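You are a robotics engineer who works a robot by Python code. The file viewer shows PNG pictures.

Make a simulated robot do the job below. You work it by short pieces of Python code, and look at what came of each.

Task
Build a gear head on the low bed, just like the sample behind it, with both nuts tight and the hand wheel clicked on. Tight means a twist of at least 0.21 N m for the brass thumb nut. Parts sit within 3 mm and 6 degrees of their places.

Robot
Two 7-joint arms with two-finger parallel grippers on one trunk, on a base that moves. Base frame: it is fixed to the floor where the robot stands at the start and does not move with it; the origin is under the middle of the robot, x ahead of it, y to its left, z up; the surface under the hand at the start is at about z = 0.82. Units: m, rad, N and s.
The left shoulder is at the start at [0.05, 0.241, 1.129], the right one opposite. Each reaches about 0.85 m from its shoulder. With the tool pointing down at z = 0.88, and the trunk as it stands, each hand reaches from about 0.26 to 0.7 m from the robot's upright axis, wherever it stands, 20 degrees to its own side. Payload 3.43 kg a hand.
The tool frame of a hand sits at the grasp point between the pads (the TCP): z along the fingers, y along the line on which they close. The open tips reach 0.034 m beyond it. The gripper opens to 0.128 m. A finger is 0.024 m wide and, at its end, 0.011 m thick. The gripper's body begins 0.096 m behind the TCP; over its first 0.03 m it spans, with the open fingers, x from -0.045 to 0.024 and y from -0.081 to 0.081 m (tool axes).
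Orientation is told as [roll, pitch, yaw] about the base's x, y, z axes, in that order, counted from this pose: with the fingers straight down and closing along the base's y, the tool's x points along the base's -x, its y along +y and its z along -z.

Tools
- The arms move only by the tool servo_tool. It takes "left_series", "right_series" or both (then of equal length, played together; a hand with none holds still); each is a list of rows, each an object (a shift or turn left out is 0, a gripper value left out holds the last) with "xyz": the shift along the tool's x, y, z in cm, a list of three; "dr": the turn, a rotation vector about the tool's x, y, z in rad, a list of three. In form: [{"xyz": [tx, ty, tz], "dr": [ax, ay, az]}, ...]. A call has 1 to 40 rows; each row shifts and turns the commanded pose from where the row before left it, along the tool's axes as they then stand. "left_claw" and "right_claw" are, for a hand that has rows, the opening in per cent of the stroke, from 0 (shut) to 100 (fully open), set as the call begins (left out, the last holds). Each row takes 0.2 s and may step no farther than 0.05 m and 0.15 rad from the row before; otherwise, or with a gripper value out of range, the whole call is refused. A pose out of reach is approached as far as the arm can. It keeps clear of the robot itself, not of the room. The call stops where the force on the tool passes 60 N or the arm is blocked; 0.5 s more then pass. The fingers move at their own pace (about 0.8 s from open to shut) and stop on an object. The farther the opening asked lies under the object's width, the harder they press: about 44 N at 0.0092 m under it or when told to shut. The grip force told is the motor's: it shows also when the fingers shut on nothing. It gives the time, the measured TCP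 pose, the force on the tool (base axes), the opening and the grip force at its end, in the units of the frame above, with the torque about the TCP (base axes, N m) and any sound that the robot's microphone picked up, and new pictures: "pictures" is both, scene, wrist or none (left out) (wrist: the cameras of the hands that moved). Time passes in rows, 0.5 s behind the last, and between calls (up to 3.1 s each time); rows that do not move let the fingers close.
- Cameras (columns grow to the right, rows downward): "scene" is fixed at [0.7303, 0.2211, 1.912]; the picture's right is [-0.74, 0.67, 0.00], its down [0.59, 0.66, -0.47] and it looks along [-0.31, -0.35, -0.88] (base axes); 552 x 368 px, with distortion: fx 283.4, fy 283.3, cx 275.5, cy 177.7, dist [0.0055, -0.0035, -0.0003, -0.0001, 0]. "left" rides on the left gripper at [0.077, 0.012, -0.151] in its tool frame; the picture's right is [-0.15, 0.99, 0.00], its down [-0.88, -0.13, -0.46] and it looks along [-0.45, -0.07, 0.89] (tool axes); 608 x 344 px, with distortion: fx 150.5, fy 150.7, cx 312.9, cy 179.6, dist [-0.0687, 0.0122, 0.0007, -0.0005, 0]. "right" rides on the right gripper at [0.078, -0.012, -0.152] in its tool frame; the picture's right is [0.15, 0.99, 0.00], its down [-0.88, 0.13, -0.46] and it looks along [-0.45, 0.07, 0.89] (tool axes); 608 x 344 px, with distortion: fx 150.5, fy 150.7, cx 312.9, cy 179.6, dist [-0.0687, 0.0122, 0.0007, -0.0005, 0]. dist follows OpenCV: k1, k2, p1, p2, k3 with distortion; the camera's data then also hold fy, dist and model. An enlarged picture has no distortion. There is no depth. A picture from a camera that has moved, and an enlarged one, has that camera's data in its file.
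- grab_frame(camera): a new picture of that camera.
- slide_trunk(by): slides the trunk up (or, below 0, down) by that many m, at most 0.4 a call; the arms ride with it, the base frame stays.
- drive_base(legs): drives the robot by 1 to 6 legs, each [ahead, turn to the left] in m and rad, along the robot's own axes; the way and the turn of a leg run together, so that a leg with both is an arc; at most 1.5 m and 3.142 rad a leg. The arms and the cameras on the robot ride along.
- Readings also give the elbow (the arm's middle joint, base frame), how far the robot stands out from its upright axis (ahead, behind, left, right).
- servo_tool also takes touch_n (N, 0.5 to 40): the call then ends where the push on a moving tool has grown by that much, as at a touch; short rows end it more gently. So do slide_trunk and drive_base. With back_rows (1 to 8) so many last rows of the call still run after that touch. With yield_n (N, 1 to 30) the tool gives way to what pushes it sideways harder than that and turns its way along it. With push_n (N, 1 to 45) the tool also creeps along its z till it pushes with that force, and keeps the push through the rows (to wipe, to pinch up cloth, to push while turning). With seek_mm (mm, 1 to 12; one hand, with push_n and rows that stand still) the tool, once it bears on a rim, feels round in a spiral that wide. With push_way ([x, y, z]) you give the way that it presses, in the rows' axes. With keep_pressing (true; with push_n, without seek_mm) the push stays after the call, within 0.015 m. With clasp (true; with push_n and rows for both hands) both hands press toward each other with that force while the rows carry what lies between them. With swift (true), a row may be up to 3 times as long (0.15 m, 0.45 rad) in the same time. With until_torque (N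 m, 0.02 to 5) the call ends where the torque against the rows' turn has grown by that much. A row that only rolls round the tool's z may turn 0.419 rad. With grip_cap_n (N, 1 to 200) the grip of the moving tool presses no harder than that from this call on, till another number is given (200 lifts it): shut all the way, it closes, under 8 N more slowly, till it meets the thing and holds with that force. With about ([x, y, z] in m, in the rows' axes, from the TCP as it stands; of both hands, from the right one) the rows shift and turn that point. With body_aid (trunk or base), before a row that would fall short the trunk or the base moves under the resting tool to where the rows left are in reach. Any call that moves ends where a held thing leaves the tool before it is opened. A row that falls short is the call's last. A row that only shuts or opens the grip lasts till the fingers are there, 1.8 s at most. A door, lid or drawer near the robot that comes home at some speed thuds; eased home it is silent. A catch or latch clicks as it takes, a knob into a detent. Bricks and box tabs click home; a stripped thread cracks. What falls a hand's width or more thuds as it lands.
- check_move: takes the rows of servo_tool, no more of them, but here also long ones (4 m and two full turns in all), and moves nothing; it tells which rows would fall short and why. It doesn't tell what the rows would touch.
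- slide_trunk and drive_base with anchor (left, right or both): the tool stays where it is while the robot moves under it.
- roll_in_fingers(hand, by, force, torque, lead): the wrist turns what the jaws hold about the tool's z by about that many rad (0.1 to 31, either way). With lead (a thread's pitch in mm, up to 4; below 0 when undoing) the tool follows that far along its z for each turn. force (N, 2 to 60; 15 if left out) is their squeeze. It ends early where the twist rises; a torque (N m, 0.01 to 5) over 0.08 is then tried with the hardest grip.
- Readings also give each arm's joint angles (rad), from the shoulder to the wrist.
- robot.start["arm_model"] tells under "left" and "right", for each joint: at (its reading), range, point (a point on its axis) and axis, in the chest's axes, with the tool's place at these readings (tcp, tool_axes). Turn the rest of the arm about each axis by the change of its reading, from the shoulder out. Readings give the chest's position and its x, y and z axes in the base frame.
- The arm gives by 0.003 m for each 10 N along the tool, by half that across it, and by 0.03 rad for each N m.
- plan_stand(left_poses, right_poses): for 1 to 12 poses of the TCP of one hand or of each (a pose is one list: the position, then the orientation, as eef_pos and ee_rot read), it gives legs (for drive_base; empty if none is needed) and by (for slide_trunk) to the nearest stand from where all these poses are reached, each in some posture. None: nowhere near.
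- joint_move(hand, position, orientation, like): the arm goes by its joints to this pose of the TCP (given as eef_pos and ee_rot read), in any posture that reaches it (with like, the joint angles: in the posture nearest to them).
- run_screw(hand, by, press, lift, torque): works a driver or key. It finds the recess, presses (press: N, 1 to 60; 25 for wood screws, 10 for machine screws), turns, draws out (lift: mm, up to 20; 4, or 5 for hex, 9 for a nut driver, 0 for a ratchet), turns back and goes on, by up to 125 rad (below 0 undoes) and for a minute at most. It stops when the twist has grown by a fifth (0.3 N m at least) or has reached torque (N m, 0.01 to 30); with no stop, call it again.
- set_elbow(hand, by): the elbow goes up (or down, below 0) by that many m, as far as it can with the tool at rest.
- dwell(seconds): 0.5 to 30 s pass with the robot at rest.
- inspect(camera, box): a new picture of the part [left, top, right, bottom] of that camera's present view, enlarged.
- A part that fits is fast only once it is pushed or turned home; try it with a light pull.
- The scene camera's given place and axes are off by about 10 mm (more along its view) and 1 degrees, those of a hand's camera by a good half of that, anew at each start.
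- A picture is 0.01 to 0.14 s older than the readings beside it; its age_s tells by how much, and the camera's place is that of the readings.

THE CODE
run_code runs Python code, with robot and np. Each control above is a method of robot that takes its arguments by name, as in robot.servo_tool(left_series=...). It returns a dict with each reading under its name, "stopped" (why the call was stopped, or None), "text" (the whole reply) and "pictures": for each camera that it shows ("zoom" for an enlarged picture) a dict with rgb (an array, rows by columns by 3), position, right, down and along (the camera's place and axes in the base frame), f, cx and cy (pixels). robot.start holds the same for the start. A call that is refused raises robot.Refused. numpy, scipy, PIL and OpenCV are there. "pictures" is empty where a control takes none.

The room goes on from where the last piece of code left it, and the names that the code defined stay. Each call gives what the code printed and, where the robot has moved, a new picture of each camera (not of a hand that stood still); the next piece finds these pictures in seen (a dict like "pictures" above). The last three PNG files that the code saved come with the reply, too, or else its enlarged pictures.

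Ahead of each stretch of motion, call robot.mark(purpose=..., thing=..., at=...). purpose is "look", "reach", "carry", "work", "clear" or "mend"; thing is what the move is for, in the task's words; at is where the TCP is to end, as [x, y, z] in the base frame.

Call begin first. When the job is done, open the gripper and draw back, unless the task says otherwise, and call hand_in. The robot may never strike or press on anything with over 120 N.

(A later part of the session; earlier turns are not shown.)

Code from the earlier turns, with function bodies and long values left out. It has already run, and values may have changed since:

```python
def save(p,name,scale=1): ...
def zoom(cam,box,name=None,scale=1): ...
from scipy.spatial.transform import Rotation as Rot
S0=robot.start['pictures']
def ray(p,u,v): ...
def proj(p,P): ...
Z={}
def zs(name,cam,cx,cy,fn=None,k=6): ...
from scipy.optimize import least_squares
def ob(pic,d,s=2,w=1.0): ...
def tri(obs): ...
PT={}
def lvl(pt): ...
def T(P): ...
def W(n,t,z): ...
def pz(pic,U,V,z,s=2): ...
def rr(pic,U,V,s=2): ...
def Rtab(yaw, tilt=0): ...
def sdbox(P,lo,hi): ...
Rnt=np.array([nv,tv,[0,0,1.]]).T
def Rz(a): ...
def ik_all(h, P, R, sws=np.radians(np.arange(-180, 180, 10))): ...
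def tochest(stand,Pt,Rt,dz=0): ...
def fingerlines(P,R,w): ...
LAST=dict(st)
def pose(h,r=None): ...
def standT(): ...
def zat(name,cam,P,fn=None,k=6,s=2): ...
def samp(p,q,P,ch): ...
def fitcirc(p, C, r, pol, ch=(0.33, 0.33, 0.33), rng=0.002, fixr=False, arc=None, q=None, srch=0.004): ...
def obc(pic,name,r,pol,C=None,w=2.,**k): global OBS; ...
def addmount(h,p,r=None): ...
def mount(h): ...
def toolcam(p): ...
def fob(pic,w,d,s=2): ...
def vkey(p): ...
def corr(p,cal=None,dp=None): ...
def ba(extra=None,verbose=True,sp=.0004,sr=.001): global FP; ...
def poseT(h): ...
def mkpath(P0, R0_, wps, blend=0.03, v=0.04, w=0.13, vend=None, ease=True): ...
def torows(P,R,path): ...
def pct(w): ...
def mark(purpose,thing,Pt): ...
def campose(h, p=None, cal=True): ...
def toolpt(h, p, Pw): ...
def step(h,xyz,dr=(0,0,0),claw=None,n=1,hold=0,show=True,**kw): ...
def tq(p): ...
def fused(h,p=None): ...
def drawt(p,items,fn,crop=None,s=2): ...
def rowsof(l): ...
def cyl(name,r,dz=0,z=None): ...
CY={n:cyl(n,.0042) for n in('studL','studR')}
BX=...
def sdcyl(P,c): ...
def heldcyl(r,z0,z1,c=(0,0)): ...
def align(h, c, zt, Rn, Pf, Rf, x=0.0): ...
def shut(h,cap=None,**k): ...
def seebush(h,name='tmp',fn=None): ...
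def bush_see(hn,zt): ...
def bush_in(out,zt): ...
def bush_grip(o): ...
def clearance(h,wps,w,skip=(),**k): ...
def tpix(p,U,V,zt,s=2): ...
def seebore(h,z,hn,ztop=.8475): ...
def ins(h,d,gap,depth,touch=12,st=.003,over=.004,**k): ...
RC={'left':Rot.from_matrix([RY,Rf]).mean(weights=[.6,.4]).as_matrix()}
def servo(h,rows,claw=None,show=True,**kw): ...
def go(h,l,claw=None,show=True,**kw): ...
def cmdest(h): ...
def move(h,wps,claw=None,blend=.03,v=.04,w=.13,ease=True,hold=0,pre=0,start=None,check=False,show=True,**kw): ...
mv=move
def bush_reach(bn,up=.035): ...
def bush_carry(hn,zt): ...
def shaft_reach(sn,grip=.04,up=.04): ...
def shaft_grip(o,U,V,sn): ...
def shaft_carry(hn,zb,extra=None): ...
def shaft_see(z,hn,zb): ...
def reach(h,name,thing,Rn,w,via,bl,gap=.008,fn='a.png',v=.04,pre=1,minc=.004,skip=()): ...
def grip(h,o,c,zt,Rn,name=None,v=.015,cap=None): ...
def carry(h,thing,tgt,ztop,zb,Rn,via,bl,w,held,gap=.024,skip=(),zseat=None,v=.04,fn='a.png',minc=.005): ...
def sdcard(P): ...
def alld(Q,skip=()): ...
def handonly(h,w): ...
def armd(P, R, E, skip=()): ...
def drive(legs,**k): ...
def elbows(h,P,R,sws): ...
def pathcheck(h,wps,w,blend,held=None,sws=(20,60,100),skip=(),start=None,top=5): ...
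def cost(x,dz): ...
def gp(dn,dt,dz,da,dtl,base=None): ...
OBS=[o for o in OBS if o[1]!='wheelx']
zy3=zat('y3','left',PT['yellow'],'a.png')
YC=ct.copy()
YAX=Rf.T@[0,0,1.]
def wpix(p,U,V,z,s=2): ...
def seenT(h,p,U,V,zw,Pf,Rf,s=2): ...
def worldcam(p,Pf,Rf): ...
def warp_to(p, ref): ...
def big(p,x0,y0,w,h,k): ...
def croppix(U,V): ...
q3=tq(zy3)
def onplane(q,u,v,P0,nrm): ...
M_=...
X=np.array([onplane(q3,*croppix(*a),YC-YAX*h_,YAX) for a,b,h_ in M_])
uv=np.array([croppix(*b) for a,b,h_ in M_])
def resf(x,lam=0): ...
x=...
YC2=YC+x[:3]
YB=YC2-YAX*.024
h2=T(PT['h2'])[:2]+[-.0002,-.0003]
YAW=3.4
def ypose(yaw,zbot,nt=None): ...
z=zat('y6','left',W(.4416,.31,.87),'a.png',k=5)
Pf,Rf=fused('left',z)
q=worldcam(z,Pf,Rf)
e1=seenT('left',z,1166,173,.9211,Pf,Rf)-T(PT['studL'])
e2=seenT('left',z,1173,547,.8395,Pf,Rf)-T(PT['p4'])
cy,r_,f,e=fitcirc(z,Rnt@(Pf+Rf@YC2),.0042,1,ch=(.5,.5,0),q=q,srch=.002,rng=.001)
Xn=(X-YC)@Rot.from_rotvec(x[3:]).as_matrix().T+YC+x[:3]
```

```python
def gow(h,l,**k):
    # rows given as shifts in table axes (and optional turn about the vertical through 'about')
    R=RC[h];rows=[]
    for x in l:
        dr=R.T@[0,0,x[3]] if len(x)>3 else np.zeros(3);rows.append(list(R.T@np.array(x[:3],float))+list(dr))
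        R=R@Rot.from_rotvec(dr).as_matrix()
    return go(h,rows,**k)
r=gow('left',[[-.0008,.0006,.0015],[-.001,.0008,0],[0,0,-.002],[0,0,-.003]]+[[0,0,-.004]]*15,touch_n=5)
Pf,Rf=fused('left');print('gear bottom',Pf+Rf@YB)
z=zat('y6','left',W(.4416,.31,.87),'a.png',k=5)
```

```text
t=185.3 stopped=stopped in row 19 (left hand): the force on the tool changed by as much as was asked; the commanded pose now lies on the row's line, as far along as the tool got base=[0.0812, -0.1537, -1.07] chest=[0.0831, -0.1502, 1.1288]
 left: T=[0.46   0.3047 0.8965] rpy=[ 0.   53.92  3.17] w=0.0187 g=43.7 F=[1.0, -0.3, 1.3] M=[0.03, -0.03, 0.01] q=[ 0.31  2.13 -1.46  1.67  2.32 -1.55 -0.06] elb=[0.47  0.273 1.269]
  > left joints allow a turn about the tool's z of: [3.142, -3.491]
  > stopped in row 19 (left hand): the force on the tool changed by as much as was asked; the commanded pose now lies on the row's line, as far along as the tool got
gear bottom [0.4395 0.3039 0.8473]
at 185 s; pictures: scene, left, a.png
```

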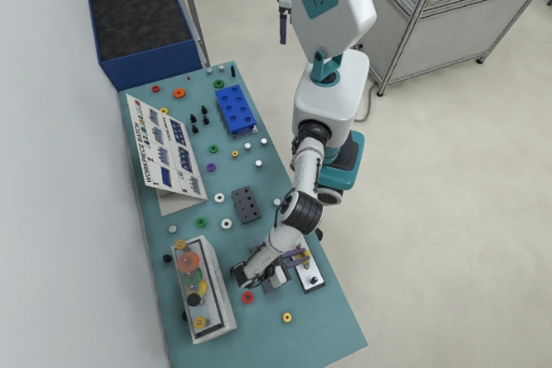

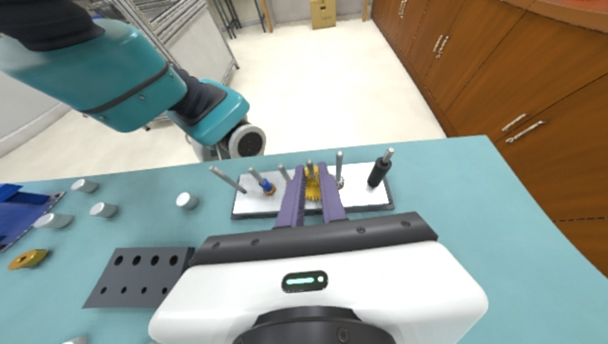

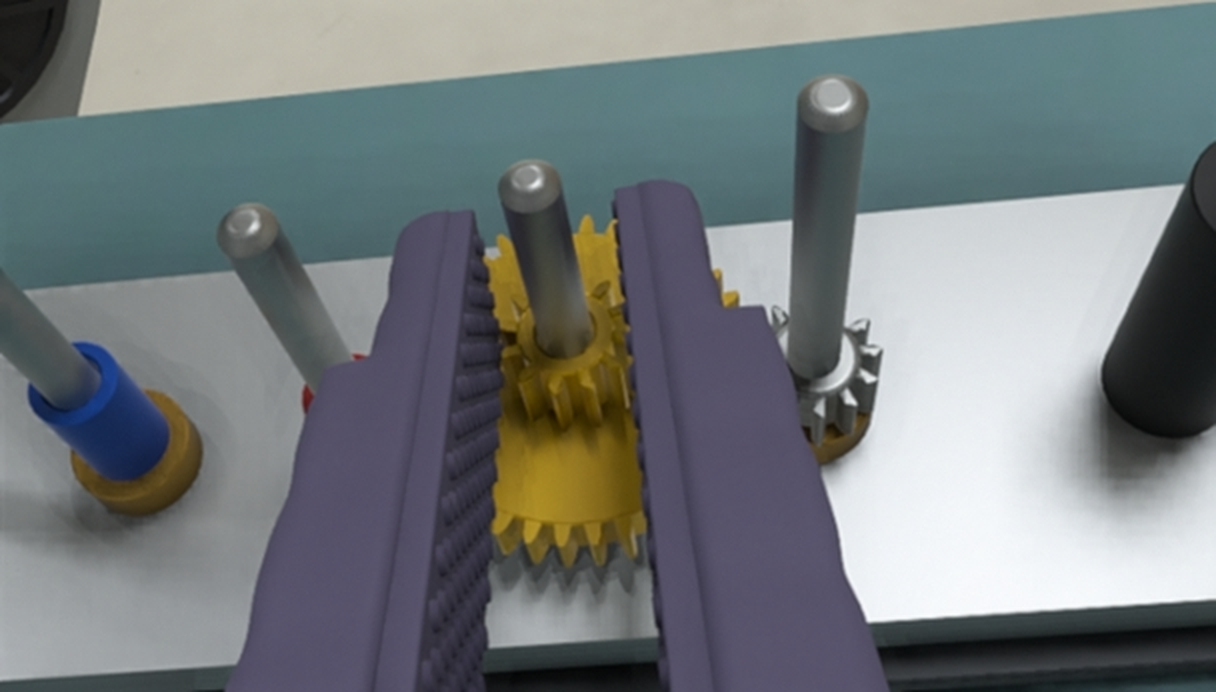

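```python
P,R=fused('left')
mark('clear','yellow gear',P+[.01,0,.11])
r=mv('left',[(P+[0,0,.06],R),(P+[.01,0,.11],R)],claw=pct(.026),pre=1,blend=.02,v=.03)
CY['GY']=cyl('h2',.0285,z=.8595);CY['GYp']=cyl('h2',.0105,z=.8715)
zs('s_bedY','scene',300,250,'a.png')
for hd in(35,40,45):
    stand=(.13,-.115,hd);print('stand',stand)
    for nm,yaw,zz in(('green',-30,.866),('orange',-30,.866),('red2',-30,.857),('blue2',-30,.86),('tubeB',-30,.88),('h2',60,.98),('h3',60,.98),('h3',60,.9),('h4',60,.98),('studR',60,1.02)):
        Pt=T(PT[nm]);Pt[2]=zz;P_,R_=tochest(stand,Pt,Rtab(yaw));o_=[a for a in ik_all('right',P_,R_,np.radians(np.arange(-60,121,15))) if a[1][5]>0 and a[2]>.1]
        d=np.linalg.norm(P_-R_[:,2]*.236-[.05,-.2412,0]);b=[a for a in o_ if a[1][1]>1.57]
        print(nm,round(d,3),'hi-branch sw',[round(a[0]) for a in b],'lo',[round(a[0]) for a in o_ if a[1][1]<=1.57],np.round(max(o_,key=lambda a:a[2])[1],1) if o_ else None)
```

```text
t=187.5 stopped=None base=[0.0812, -0.1537, -1.07] chest=[0.0831, -0.1502, 1.1288]
 left: T=[0.4699 0.3069 1.0066] rpy=[-0.06 53.97  3.23] w=0.0255 g=0.0 F=[-0.6, 0.3, -0.4] M=[0.03, -0.05, 0.01] q=[ 0.31  2.37 -1.34  1.68  2.36 -1.8  -0.13] elb=[0.429 0.249 1.329]
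  > left joints allow a turn about the tool's z of: [2.967, -3.491]
  rows 7 err mm [-0.   2.3  0. ] deg [-0.01  0.02 -0.01]
stand (0.13, -0.115, 35)
green 0.412 hi-branch sw [-60, -45, -30, -15, 0, 15] lo [-60, -45, -30] [2.2 0.9 1.5 1.8 1.3 1.1 1.6]
orange 0.537 hi-branch sw [-45, -30, -15, 0, 75, 90, 105] lo [-60, -45, -30, -15] [1.9 0.9 1.8 1.1 1.1 1.3 2.3]
red2 0.564 hi-branch sw [-45, -30, -15, 0, 15] lo [-60, -45, -30] [2.  1.2 1.7 0.9 1.1 1.3 2.2]
blue2 0.463 hi-branch sw [-60, -45, -30, -15, 0] lo [-60] [-0.6  1.9 -2.1  1.6  1.2  1.2  1.5]
tubeB 0.416 hi-branch sw [-60, -45, -30, -15] lo [-60, -45] [2.4 1.1 1.2 1.8 1.3 1.1 1.4]
h2 0.608 hi-branch sw [] lo [] None
h3 0.574 hi-branch sw [] lo [] None
h3 0.567 hi-branch sw [] lo [75, 90, 105] [ 1.6 -0.3 -1.6  0.9 -1.6  1.6 -2.4]
h4 0.536 hi-branch sw [] lo [30, 45, 60, 75, 90, 105] [ 1.9 -0.1 -1.7  1.1 -1.3  1.6 -2.3]
studR 0.502 hi-branch sw [] lo [15, 30, 45, 60, 75, 90] [ 1.9  0.  -1.6  1.3 -1.2  1.6 -2.2]
stand (0.13, -0.115, 40)
green 0.422 hi-branch sw [-60, -45, -30, -15, 0] lo [-60, -45] [2.3 1.  1.4 1.7 1.3 1.1 1.6]
orange 0.54 hi-branch sw [-45, -30, -15, 0, 90] lo [-60, -45, -30, -15] [2.  1.  1.7 1.1 1.1 1.3 2.3]
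red2 0.571 hi-branch sw [-60, -45, -30, -15, 0, 15, 30] lo [-60, -45] [2.2 1.3 1.4 0.9 1.1 1.3 2.2]
blue2 0.478 hi-branch sw [0] lo [] [ 0.6  2.4 -2.4  1.5 -0.   0.7  2.2]
tubeB 0.429 hi-branch sw [-60, -45, -30, -15] lo [-60] [-0.5  2.  -2.2  1.7  1.2  1.2  1.4]
h2 0.59 hi-branch sw [] lo [] None
h3 0.555 hi-branch sw [] lo [45, 60, 75, 90, 105] [ 1.7 -0.2 -1.5  1.  -1.5  1.7 -2.3]
h3 0.548 hi-branch sw [] lo [45, 60, 75, 90, 105, 120] [ 1.6 -0.1 -1.6  1.  -1.6  1.6 -2.3]
h4 0.517 hi-branch sw [] lo [30, 45, 60, 75, 90, 105] [ 1.9 -0.  -1.7  1.3 -1.3  1.6 -2.2]
studR 0.483 hi-branch sw [] lo [15, 30, 45, 60, 75, 90] [ 2.1  0.1 -1.9  1.5 -1.   1.4 -2.2]
stand (0.13, -0.115, 45)
green 0.434 hi-branch sw [-60, -45, -30, -15, 0] lo [-60, -45] [2.5 1.1 1.1 1.7 1.3 1.1 1.6]
orange 0.545 hi-branch sw [-60, -45, -30, -15, 0] lo [-60, -45, -30] [2.1 1.2 1.6 1.1 1.1 1.3 2.3]
red2 0.58 hi-branch sw [-60, -15, 0, 15, 30, 45] lo [-60] [ 0.9  2.1 -2.2  0.8 -0.3  1.1  2.7]
blue2 0.494 hi-branch sw [] lo [] None
tubeB 0.445 hi-branch sw [] lo [] None
h2 0.57 hi-branch sw [] lo [45, 60, 75, 90, 105] [ 1.7 -0.2 -1.5  0.9 -1.5  1.7 -2.4]
h3 0.536 hi-branch sw [] lo [30, 45, 60, 75, 90, 105] [ 1.8 -0.  -1.7  1.1 -1.3  1.6 -2.3]
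h3 0.528 hi-branch sw [] lo [30, 45, 60, 75, 90, 105, 120] [ 1.6 -0.  -1.6  1.2 -1.6  1.6 -2.2]
h4 0.498 hi-branch sw [] lo [30, 45, 60, 75, 90, 105] [ 2.   0.1 -1.9  1.4 -1.   1.4 -2.2]
studR 0.464 hi-branch sw [] lo [30, 45, 60, 75, 90] [ 2.1  0.2 -1.9  1.5 -1.   1.4 -2.2]
at 188 s; pictures: scene, left, a.png
```

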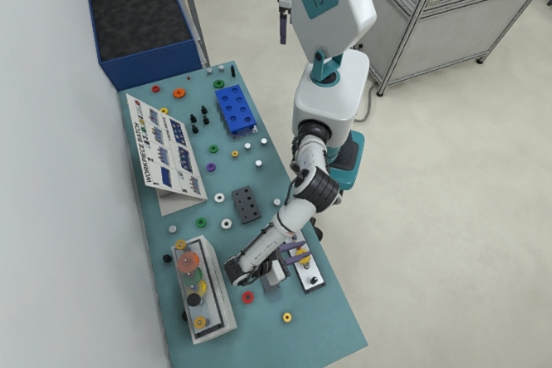

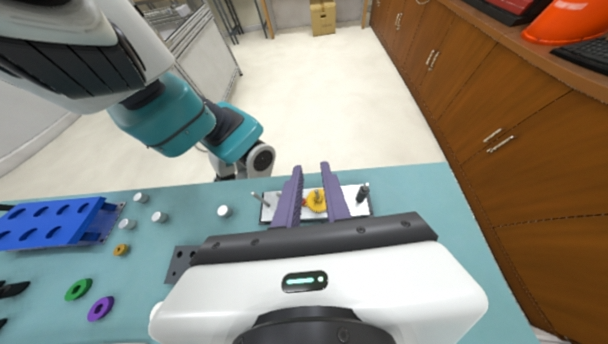

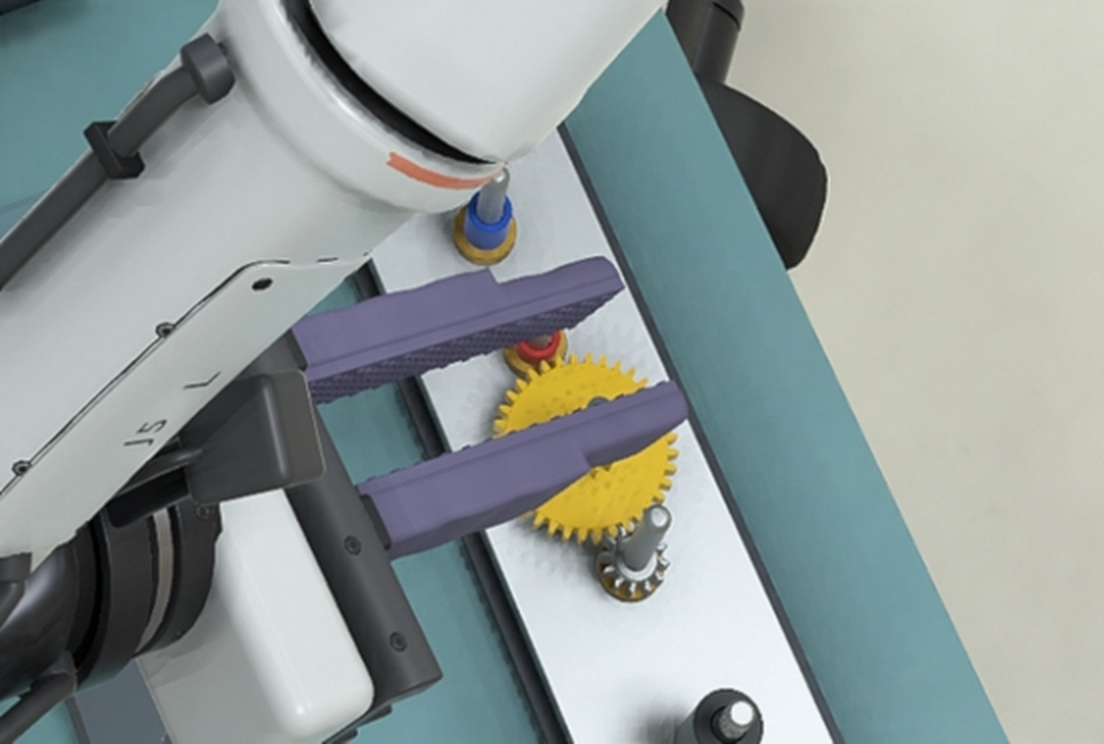

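```python
z=zoom('scene',[80,0,260,120],'a.png',2);z['cam']='scene';Z['s_bin']=z
save(S0['right']['rgb'][0:260,0:260],'b.png',3)
```

```text
at 188 s; pictures: a.png, b.png
```

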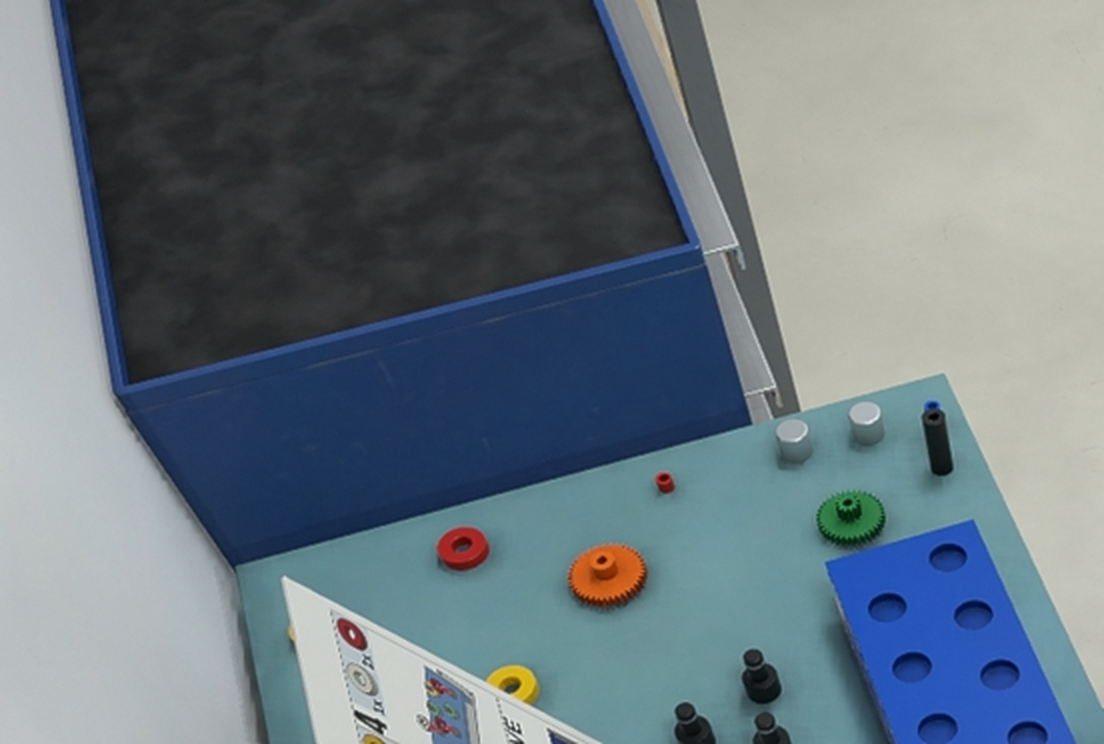

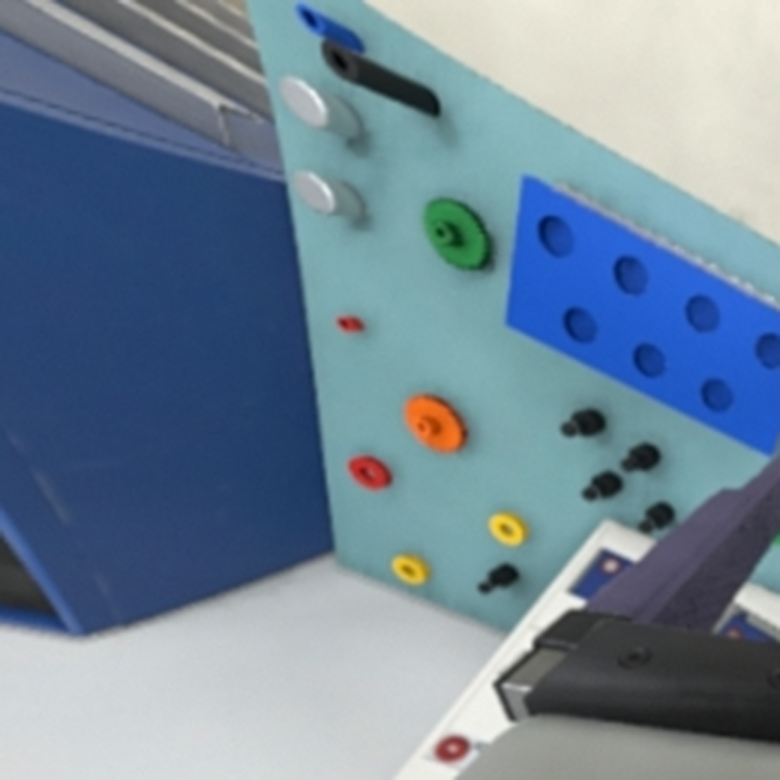

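```python
cb_=T(tri([rr('s_bin',114,393),rr('S0right',72,632,3)]));print('chest back top corner',cb_)
print('front top',T(pz('s_bin',700,246,cb_[2])),'handle',T(tri([rr('s_bin',775,388),rr('zr1',215,231)])),T(pz('s_bin',737,245,cb_[2]-.06)))
ob('zs4',dict(orange=(352,333)));ob('S0right',dict(orange=(424,427)),s=3,w=.6)
ba(lvl,verbose=False)
PT['orange']=pz('zs4',352,333,PT['green'][2]);
for n in('orange','green','red2','blue2','tubeB','C5','C6','f1','f2'): print(n,T(PT[n]))
for n,uv in dict(pa=(577,479),pb=(476,558),pc=(595,574),pd=(491,657)).items():
    p=T(pz('zs4',*uv,.8615));CY[n]=[p[0],p[1],.014,.862];print(n,p)
p=T(pz('zs4',143,311,.8283));CY['Rw']=[p[0],p[1],.019,.829];p=T(pz('zs4',217,519,.8283));CY['Yw']=[p[0],p[1],.019,.829]
BX['fix']=([.389,-.576,0],[.514,-.31,.874]);BX['fixbase']=([.39,-.60,0],[.513,-.29,.826])
BX['chest']=([cb_[0]-.48,-1.6,0],[.97,cb_[1]+.003,cb_[2]+.003])
for n,r_ in(('tubeB',.01),('blue2',.007),('red2',.007),('C5',.0135),('C6',.0135)): CY[n]=cyl(n,r_)
CY['green']=cyl('green',.0285,z=.8315);CY['orange']=cyl('orange',.0315,z=.8315)
for n,w_,zt_ in(('green',.034,.024),('orange',.032,.024),('red2',.028,.026),('blue2',.028,.018),('tubeB',.034,.008)):
    H=handonly('right',w_);res=[]
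    for yaw in range(-180,1,15):
        P=T(PT[n])+[0,0,zt_];d=alld(P+H@Rtab(yaw).T,('table',n));k=min(d,key=d.get);res.append(f'{yaw}:{d[k]*1000:.0f}{k[:5]}')
    print(n,' '.join(res))
```

```text
chest back top corner [ 0.9802 -0.8594  0.9624]
front top [ 0.5194 -0.8522  0.9624] handle [ 0.4863 -0.8944  0.7756] [ 0.4834 -0.9248  0.9024]
orange [ 0.6784 -0.6744  0.8432]
green [ 0.4744 -0.6607  0.8432]
red2 [ 0.6089 -0.7602  0.8298]
blue2 [ 0.3739 -0.7416  0.8431]
tubeB [ 0.3836 -0.6926  0.8755]
C5 [ 0.4945 -0.7603  0.8417]
C6 [ 0.4306 -0.757   0.8417]
f1 [ 0.3903 -0.573   0.8735]
f2 [ 0.5131 -0.5736  0.8735]
pa [ 0.5926 -0.5123  0.8615]
pb [ 0.6539 -0.4814  0.8615]
pc [ 0.6006 -0.4488  0.8615]
pd [ 0.6626 -0.4177  0.8615]
green -180:33fixba -165:31fixba -150:31fixba -135:33fixba -120:37fixba -105:42fixba -90:49fixba -75:42fixba -60:37fixba -45:33fixba -30:31fixba -15:31fixba 0:33fixba
orange -180:75red2 -165:79red2 -150:80Rw -135:82Rw -120:82Rw -105:80Rw -90:78red2 -75:75red2 -60:74red2 -45:76red2 -30:75red2 -15:74red2 0:75red2
red2 -180:31chest -165:27chest -150:28chest -135:33chest -120:43chest -105:48chest -90:51chest -75:48chest -60:43chest -45:33chest -30:28chest -15:27chest 0:31chest
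blue2 -180:8tubeB -165:7tubeB -150:12tubeB -135:18C6 -120:18C6 -105:20C6 -90:18C6 -75:18C6 -60:16tubeB -45:9tubeB -30:7tubeB -15:9tubeB 0:8tubeB
tubeB -180:16blue2 -165:14blue2 -150:17blue2 -135:23blue2 -120:29blue2 -105:34blue2 -90:31blue2 -75:27blue2 -60:20blue2 -45:15blue2 -30:14blue2 -15:16blue2 0:16blue2
at 188 s; pictures: none, as the robot has not moved
```

```python
g=T(PT['green']);mark('reach','green gear',g+[0,0,.024])
r=drive([[0,np.radians(15-standT()[2])]])
addmount('right',robot.grab_frame(camera='right')['pictures']['right'])
zr_=zat('r11','right',W(.47,-.69,.84),'b.png',k=4)
RF=Rtab(-100)
wps=[(g+[.005,.08,.2],Rtab(-80)),(g+[0,0,.13],RF),(g+[0,0,.09],RF)]
print(mv('right',wps,blend=.05,check=True)['text'])
if pathcheck('right',wps,.128,.05,sws=(75,))>.02:
    r=mv('right',wps,blend=.05,claw=pct(.05))
    z=zat('r12','right',PT['green']+[0,0,.02],'a.png',k=4.5);addmount('right',z)
    print({n:np.round(proj(corr(z),PT[n])*2+.5) for n in('green','tubeB','C5','C6','f1','f2')})
```

```text
t=190.5 stopped=None base=[0.0835, -0.1515, -0.086] chest=[0.0831, -0.1503, 1.1288]
 left: T=[-0.0297  0.402   1.0058] rpy=[-0.17 53.86 59.49] w=0.0255 g=0.0 F=[0.4, -0.3, 0.6] M=[0.01, 0.01, -0.03] q=[ 0.31  2.37 -1.34  1.68  2.36 -1.8  -0.13] elb=[-0.007  0.34   1.328]
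 right: T=[ 0.5051 -0.3427  1.1302] rpy=[ 0.06  0.06 15.54] w=0.1279 g=0.1 F=[-0.4, 0.4, 0.2] M=[0.02, 0.0, 0.03] q=[-0.    2.1   0.58  2.04 -0.82  1.76 -2.43] elb=[ 0.329 -0.579  1.295]
stand [ 0.131 -0.112 15.658]
every row is in reach
[('tubeB', 35.4, 59), ('fix', 64.9, 59), ('green', 76.4, 59), ('table', 79.9, 59), ('fixbase', 81.5, 59)] of 60
t=194.6 stopped=None base=[0.0835, -0.1515, -0.086] chest=[0.0832, -0.1503, 1.1287]
 right: T=[ 0.4741 -0.6592  0.9343] rpy=[  -0.11    0.   -100.02] w=0.0504 g=0.1 F=[-0.5, -0.2, 0.0] M=[-0.01, 0.0, 0.01] q=[ 0.82  2.24 -1.17  1.83 -1.19  1.26 -1.5 ] elb=[ 0.191 -0.611  1.256]
  > right joints allow a turn about the tool's z of: [5.061, -1.571]
  rows 19 err mm [1.1 0.8 1. ] deg [ 0.03  0.17 -0.1 ]
{'green': array([611., 317.]), 'tubeB': array([126., 550.]), 'C5': array([712., 730.]), 'C6': array([434., 724.]), 'f1': array([  11., -183.]), 'f2': array([ 860., -209.])}
at 195 s; pictures: scene, right, left, b.png, a.png
```

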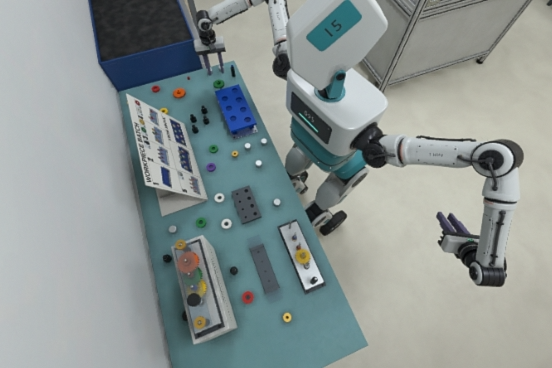

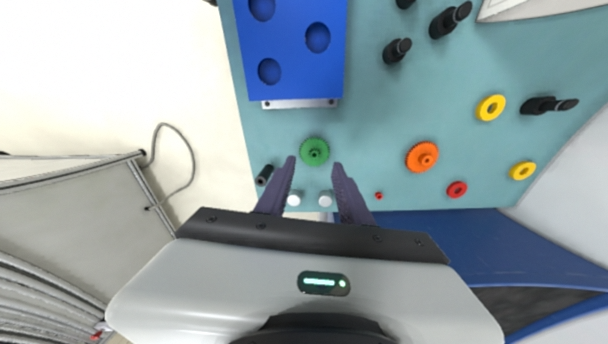

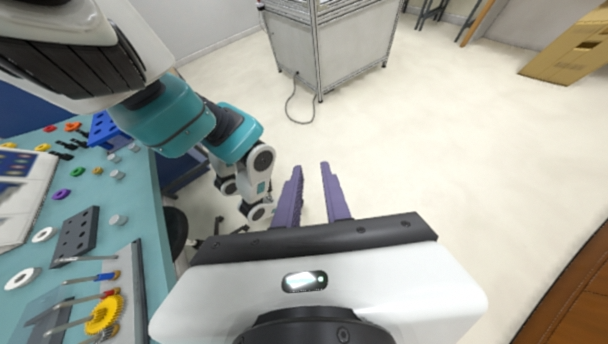

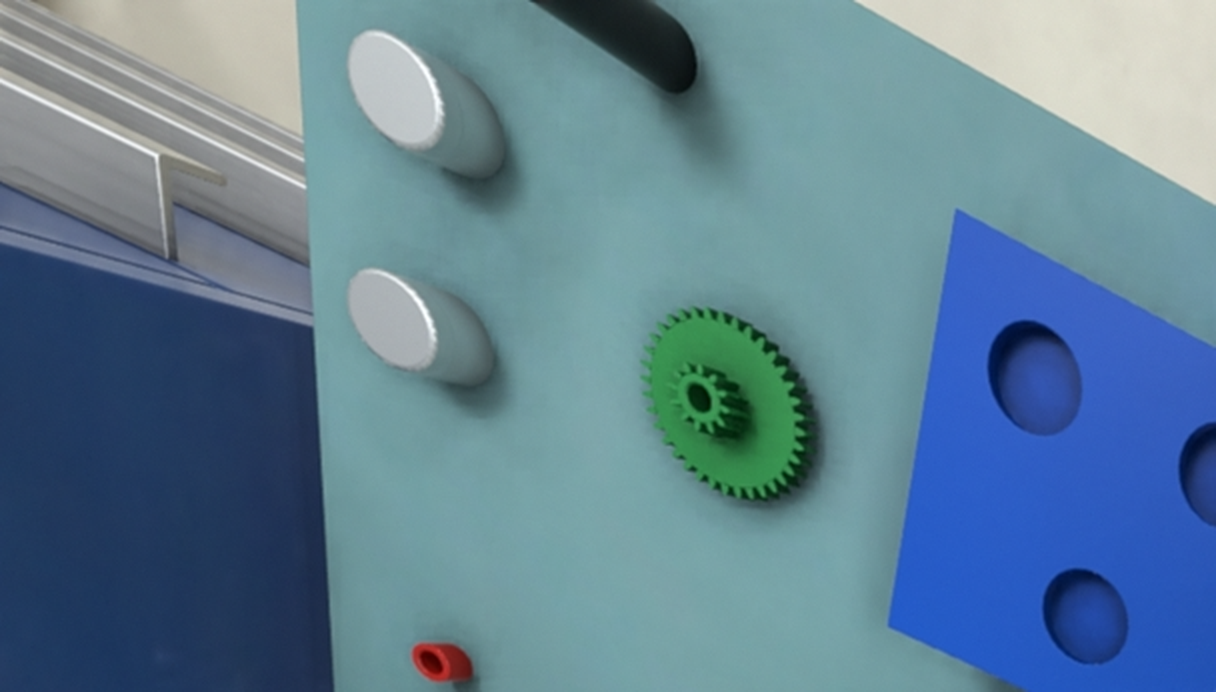

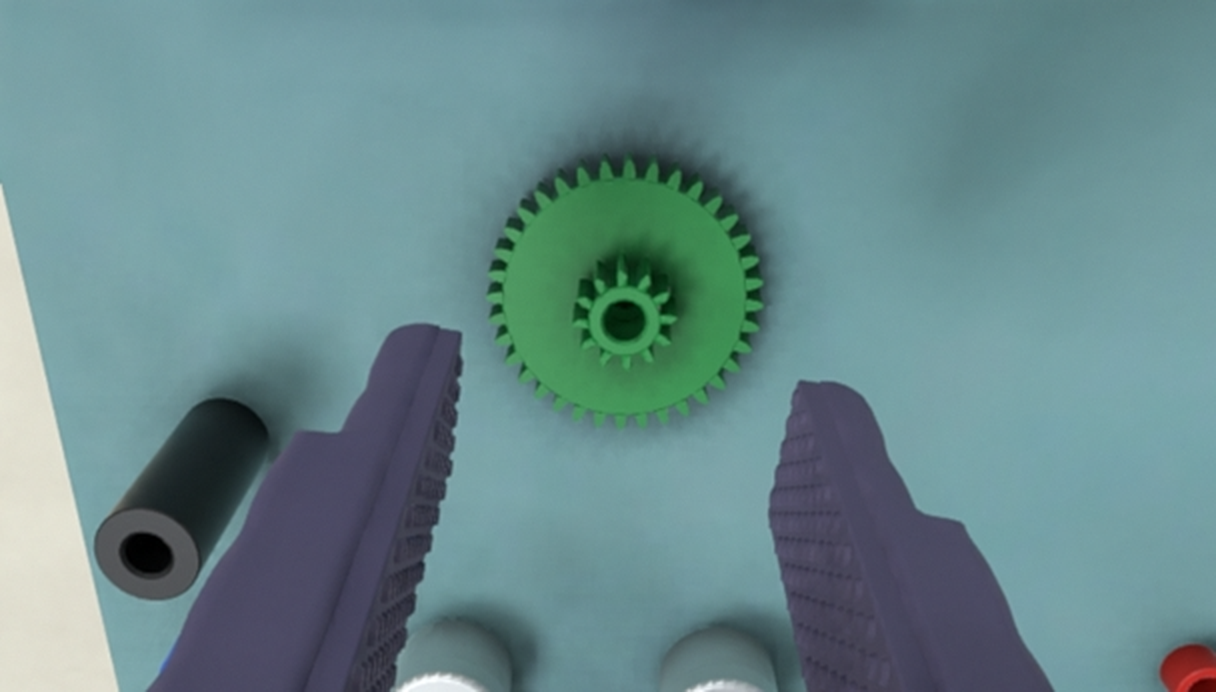

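```python
ob('r11',dict(green=(699,398),red2=(431,661),C6=(394,89),C5=(391,320),f1=(956,209),f2=(888,626)))
ob('r12',dict(green=(624,320),tubeB=(146,554)));fob('r12',.0504,{(1,-1):(461,332),(1,1):(799,381)})
z=zat('r12b','right',W(.64,-.71,.84),'a.png',k=4)
z=zat('r12c','right',W(.45,-.575,.87),'b.png',k=4)
```

```text
at 195 s; pictures: a.png, b.png
```

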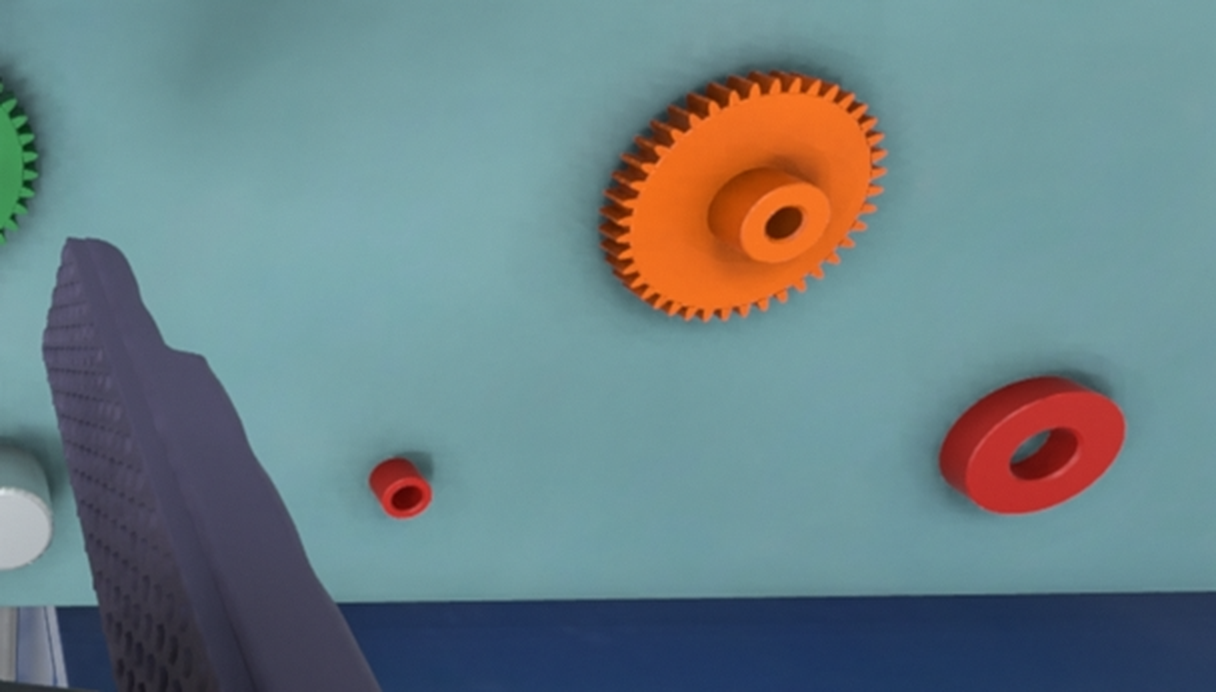

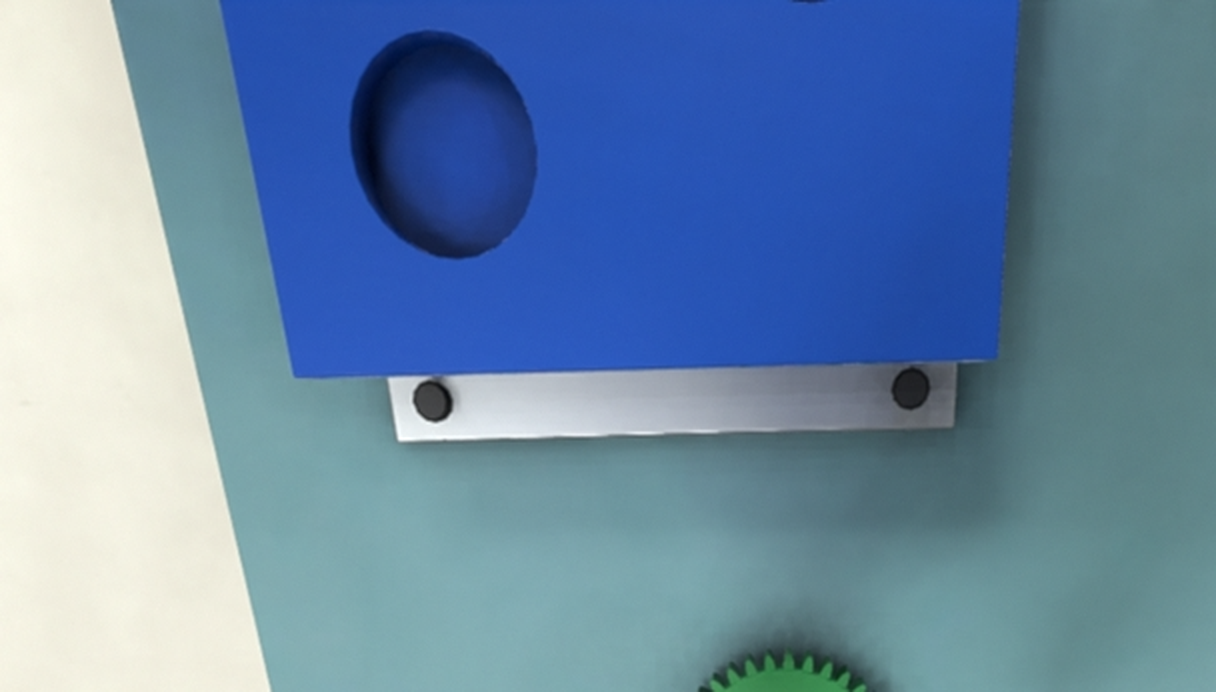

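```python
ob('r12b',dict(orange=(784,223),red2=(407,497)));ob('r12c',dict(f1=(293,378),f2=(998,359)))
OBS=[o for o in OBS if not(o[0]=='S0right')]
ba(lvl)
for n in('orange','green','red2','blue2','tubeB','C5','f1','h1','h4'): print(n,T(PT[n]))
z=Z['r12'];Pf,Rf=fused('right',z);ht=Rf.T@(T(PT['green'])-Pf)
c,r_,f,e=fitcirc(z,ht,.0042,1,ch=(0,1,0),q=tq(z),srch=.003,rng=.001);print(ht,c,r_,f)
tg=align('right',c,.0255,RF,Pf,Rf)
mark('reach','green gear',tg)
r=move('right',[(tg,RF)],start=(Pf,RC['right']),v=.025,claw=pct(.032))
z=zat('r13','right',PT['green'],'a.png');addmount('right',z);Pf,Rf=fused('right',z);ht=Rf.T@(T(PT['green'])-Pf)
c,r_,f,e=fitcirc(z,ht,.0042,1,ch=(0,1,0),q=tq(z),srch=.003,rng=.001);print(ht,c,r_,f)
```

```text
rms 0.30782294566178037 {'scene': array([-0.0061,  0.0049, -0.0012, -0.0134,  0.0047,  0.0102]), 'left': array([ 0.0001, -0.0029, -0.0137, -0.001 ,  0.0085,  0.0068]), 'right': array([ 0.0006,  0.0008, -0.0057, -0.006 , -0.006 , -0.0033])} FP [ 0.0115 -0.0008] 
fingers [ 0.2 -0.2  0.1  0.1 -0.1  1.7  0.4  0.3 -0.6 -0.5  1.2 -0.2  0.6 -0.2  0.4 -0.4  0.3 -0.1  0.9  0.2 -0.   0.7  0.8  0.1  0.2 -0.2]
   left [-0.37  0.08 -0.72 -0.8  -0.52  0.09]
   left [-0.39  0.04  0.31  0.05 -0.44 -0.08]
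   left [ 0.1   0.42  0.05 -0.63  0.15  0.02]
   left [-0.54 -0.03  0.36  0.07 -0.65 -0.11]
   left [ 0.32 -0.38  0.43  0.67  0.08  0.15]
   left [ 0.09  0.18 -0.02 -0.06  0.11 -0.18]
   left [-0.7  -0.53 -0.15  0.4  -1.32 -0.54]
   left [ 0.11 -0.16 -0.08  0.06  0.22 -0.38]
   left [ 0.45 -0.22 -0.57  0.83  1.82  0.68]
   left [-0.11 -0.29  0.04  0.46 -0.19 -0.03]
   right [-0.38  0.    0.07  0.1  -1.29  0.36]
   right [-0.    0.3   0.01  0.4   0.45  0.25]
   right [ 0.01 -0.04  0.22 -0.15 -0.2  -0.02]
   right [-0.71 -0.26 -0.21  0.01 -0.82  0.13]
   right [-0.14  0.32  0.11 -0.88  0.14 -0.91]
orange [ 0.6798 -0.6764  0.8411]
green [ 0.4757 -0.6618  0.842 ]
red2 [ 0.6104 -0.7606  0.8297]
blue2 [ 0.3752 -0.7437  0.8414]
tubeB [ 0.3851 -0.6946  0.8737]
C5 [ 0.4959 -0.7609  0.8414]
f1 [ 0.3912 -0.5745  0.8719]
h1 [0.4415 0.3393 0.839 ]
h4 [0.4411 0.2284 0.839 ]
[-0.002   0.001   0.0921] [-0.0019  0.0007  0.0921] 0.0042354377963467115 1.0
t=196.0 stopped=None base=[0.0835, -0.1515, -0.086] chest=[0.0831, -0.1501, 1.1287]
 right: T=[ 0.4745 -0.6631  0.8665] rpy=[  -0.23    0.   -100.02] w=0.032 g=0.1 F=[1.2, -1.1, 0.1] M=[0.0, 0.0, 0.02] q=[ 0.8   2.15 -1.33  1.82 -1.25  1.08 -1.49] elb=[ 0.213 -0.619  1.238]
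  > right joints allow a turn about the tool's z of: [5.76, -1.571]
  rows 5 err mm [ 0.7 -2.  -0.3] deg [ 0.03  0.16 -0.03]
[ 0.0017 -0.0004  0.0251] [ 0.0017 -0.0005  0.0251] 0.004205243717721343 1.0
at 196 s; pictures: scene, right, a.png
```

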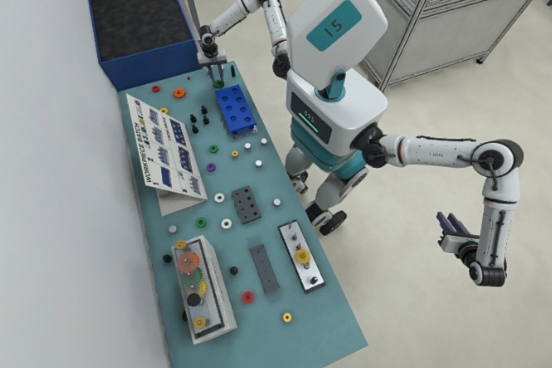

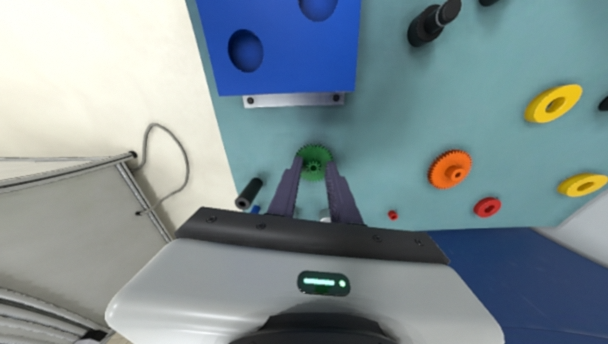

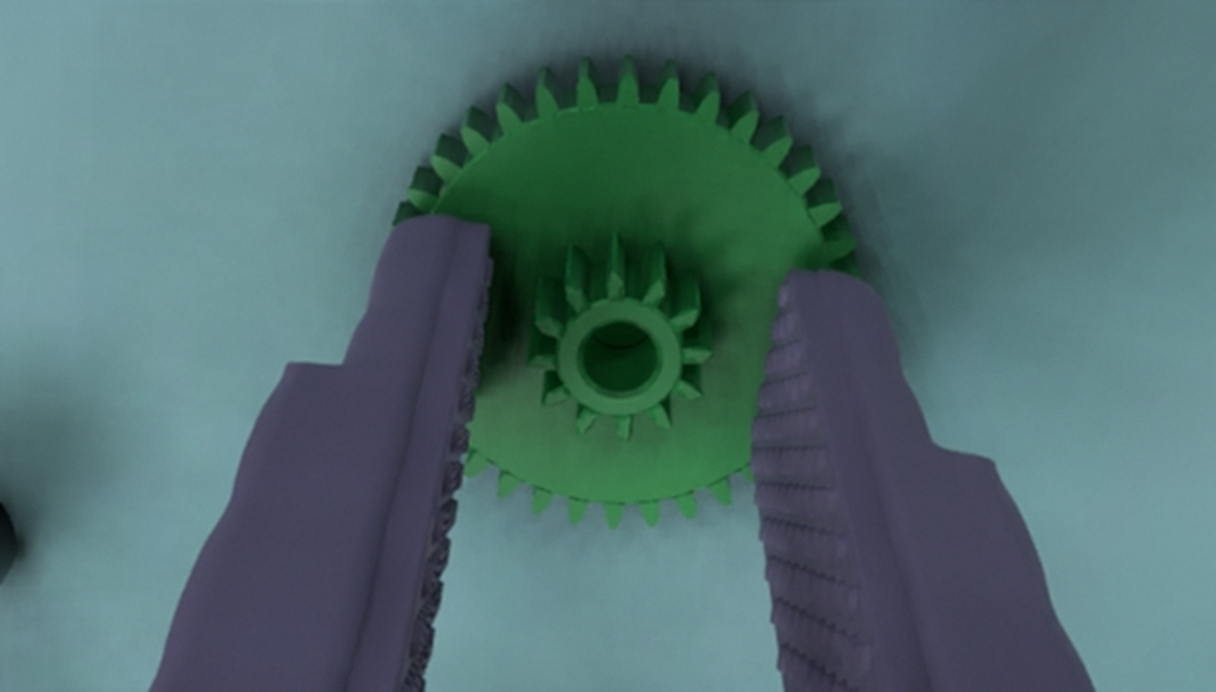

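```python
fob('r13',.032,{(1,-1):(490,224),(1,1):(789,272)})
r=go('right',[[.0015,-.0005,.0015]],claw=0)
if LAST['right_grasp_force']<30: r=shut('right')
z=zat('r14','right',PT['green'],'b.png');addmount('right',z);Pf,Rf=fused('right',z);ht=Rf.T@(T(PT['green'])-Pf)
cg,r_,f,e=fitcirc(z,ht,.0042,1,ch=(0,1,0),q=tq(z),srch=.003,rng=.001);print(ht,cg,r_,f);zg14=z
CY.pop('green')
def standpose(Pt,Rt,s_from,s_to):
    # table pose that the hand must have now so that it is at (Pt,Rt) after turning on the spot
    a=np.radians(s_from-s_to);n,t,_=standT();c=np.array([n,t,0]);return c+Rz(a)@(np.array(Pt)-c),Rz(a)@Rt
RB=Rtab(-70);HB=48
h3=T(PT['h3']);zb=cg[2]+.023
pre=standpose([h3[0]+.0,h3[1]-.06,.908+zb+.085],RB,standT()[2],HB);print(pre[0])
P,R=fused('right')
wps=[(P+[0,0,.07],None),([.53,-.45,1.02],None),pre]
GH=np.vstack([heldcyl(.0285,cg[2]+.012,zb)])
pathcheck('right',wps,.02,[.04,.15],held=GH,sws=(75,),skip=('table',))
print(mv('right',wps,blend=[.04,.15],check=True)['text'])
```

```text
t=196.7 stopped=None base=[0.0835, -0.1515, -0.086] chest=[0.0831, -0.1502, 1.1287]
 right: T=[ 0.4758 -0.6611  0.8654] rpy=[  -0.11   -0.11 -100.02] w=0.0191 g=43.9 F=[0.3, -0.7, -0.6] M=[0.0, 0.0, 0.04] q=[ 0.8   2.15 -1.33  1.83 -1.26  1.08 -1.48] elb=[ 0.213 -0.619  1.238]
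  > right joints allow a turn about the tool's z of: [5.76, -1.571]
[-0.001  -0.0001  0.0232] [-0.0006  0.0004  0.0232] 0.004725592963028363 1.0
[ 0.5643 -0.008   1.0392]
[('fixbase', 32.8, 0), ('fix', 35.2, 13), ('tubeB', 58.3, 0), ('C5', 59.7, 0), ('C6', 64.4, 1)] of 92
every row is in reach
at 197 s; pictures: scene, right, b.png
```

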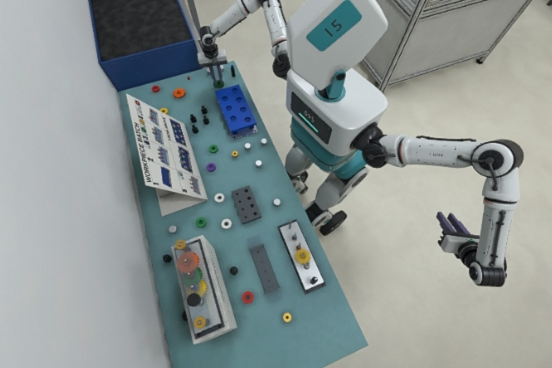

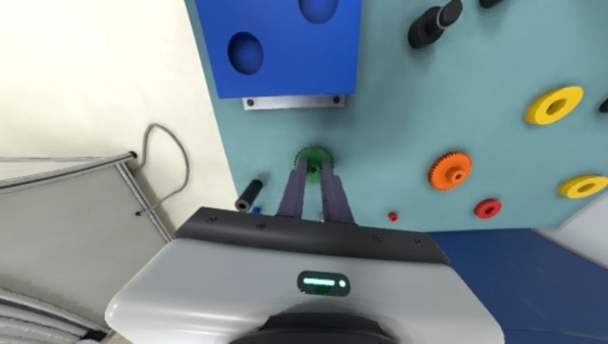

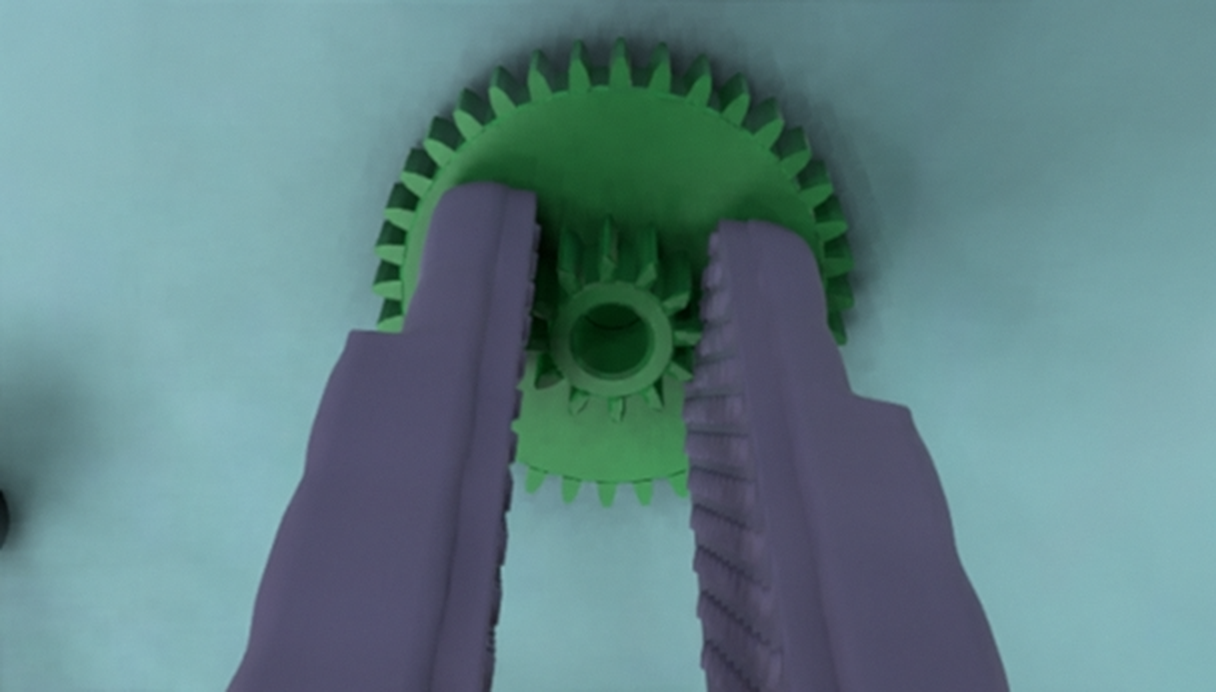

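```python
def to_bed(thing,tgt,zb,w_,held,Rn=RB,back=.06,ztop=.908,via=None,up=.07,hb=HB,seat=None):
    pre=standpose([tgt[0],tgt[1]-back,max(ztop,.921)+zb+.04],Rn,standT()[2],hb);P,R=fused('right')
    wps=[(P+[0,0,up],None),(via or [.53,-.45,pre[0][2]],None),pre];bl=[.04,.15]
    assert pathcheck('right',wps,w_,bl,held=held,sws=(75,),skip=('table',))>.008
    assert 'every' in mv('right',wps,blend=bl,check=True)['text']
    mark('carry',thing,[tgt[0],tgt[1],seat or ztop+zb])
    mv('right',wps,blend=bl,v=.045)
    drive([[0,np.radians(hb-standT()[2])]])
to_bed('green gear',h3,zb,.02,GH,seat=.8585+zb)
z=zat('r15','right',W(.4415,.27,.9),'a.png',k=4.5);addmount('right',z)
```

```text
[('fix', 32.6, 13), ('fixbase', 32.8, 0), ('tubeB', 58.3, 0), ('C5', 59.7, 0), ('C6', 64.4, 1)] of 92
t=201.4 stopped=None base=[0.0835, -0.1515, -0.086] chest=[0.083, -0.1502, 1.1275]
 right: T=[ 0.5628 -0.0066  1.0071] rpy=[   0.29   -0.23 -102.31] w=0.019 g=44.2 F=[-0.6, 0.5, -1.0] M=[-0.01, -0.02, 0.03] q=[ 1.76  0.24 -1.46  1.52 -1.39  1.74  0.23] elb=[ 0.547 -0.301  1.19 ]
  > right joints allow a turn about the tool's z of: [2.793, -3.142]
  rows 18 err mm [-2.   1.1 -0.6] deg [-0.25 -0.19  0.05]
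t=203.4 stopped=None base=[0.0809, -0.1503, 0.448] chest=[0.0832, -0.1503, 1.1275]
 left: T=[-0.2681  0.25    1.0052] rpy=[-0.11 53.92 89.97] w=0.0255 g=0.0 F=[-0.6, -0.7, -0.3] M=[0.0, 0.03, -0.01] q=[ 0.31  2.37 -1.34  1.69  2.37 -1.79 -0.13] elb=[-0.216  0.208  1.326]
 right: T=[0.4503 0.1971 1.0069] rpy=[  0.23  -0.11 -71.83] w=0.019 g=44.0 F=[-0.4, -0.2, 0.3] M=[0.03, 0.0, 0.0] q=[ 1.76  0.24 -1.46  1.52 -1.39  1.74  0.22] elb=[ 0.587 -0.066  1.192]
stand [ 0.129 -0.112 46.254]
at 203 s; pictures: scene, right, left, a.png
```

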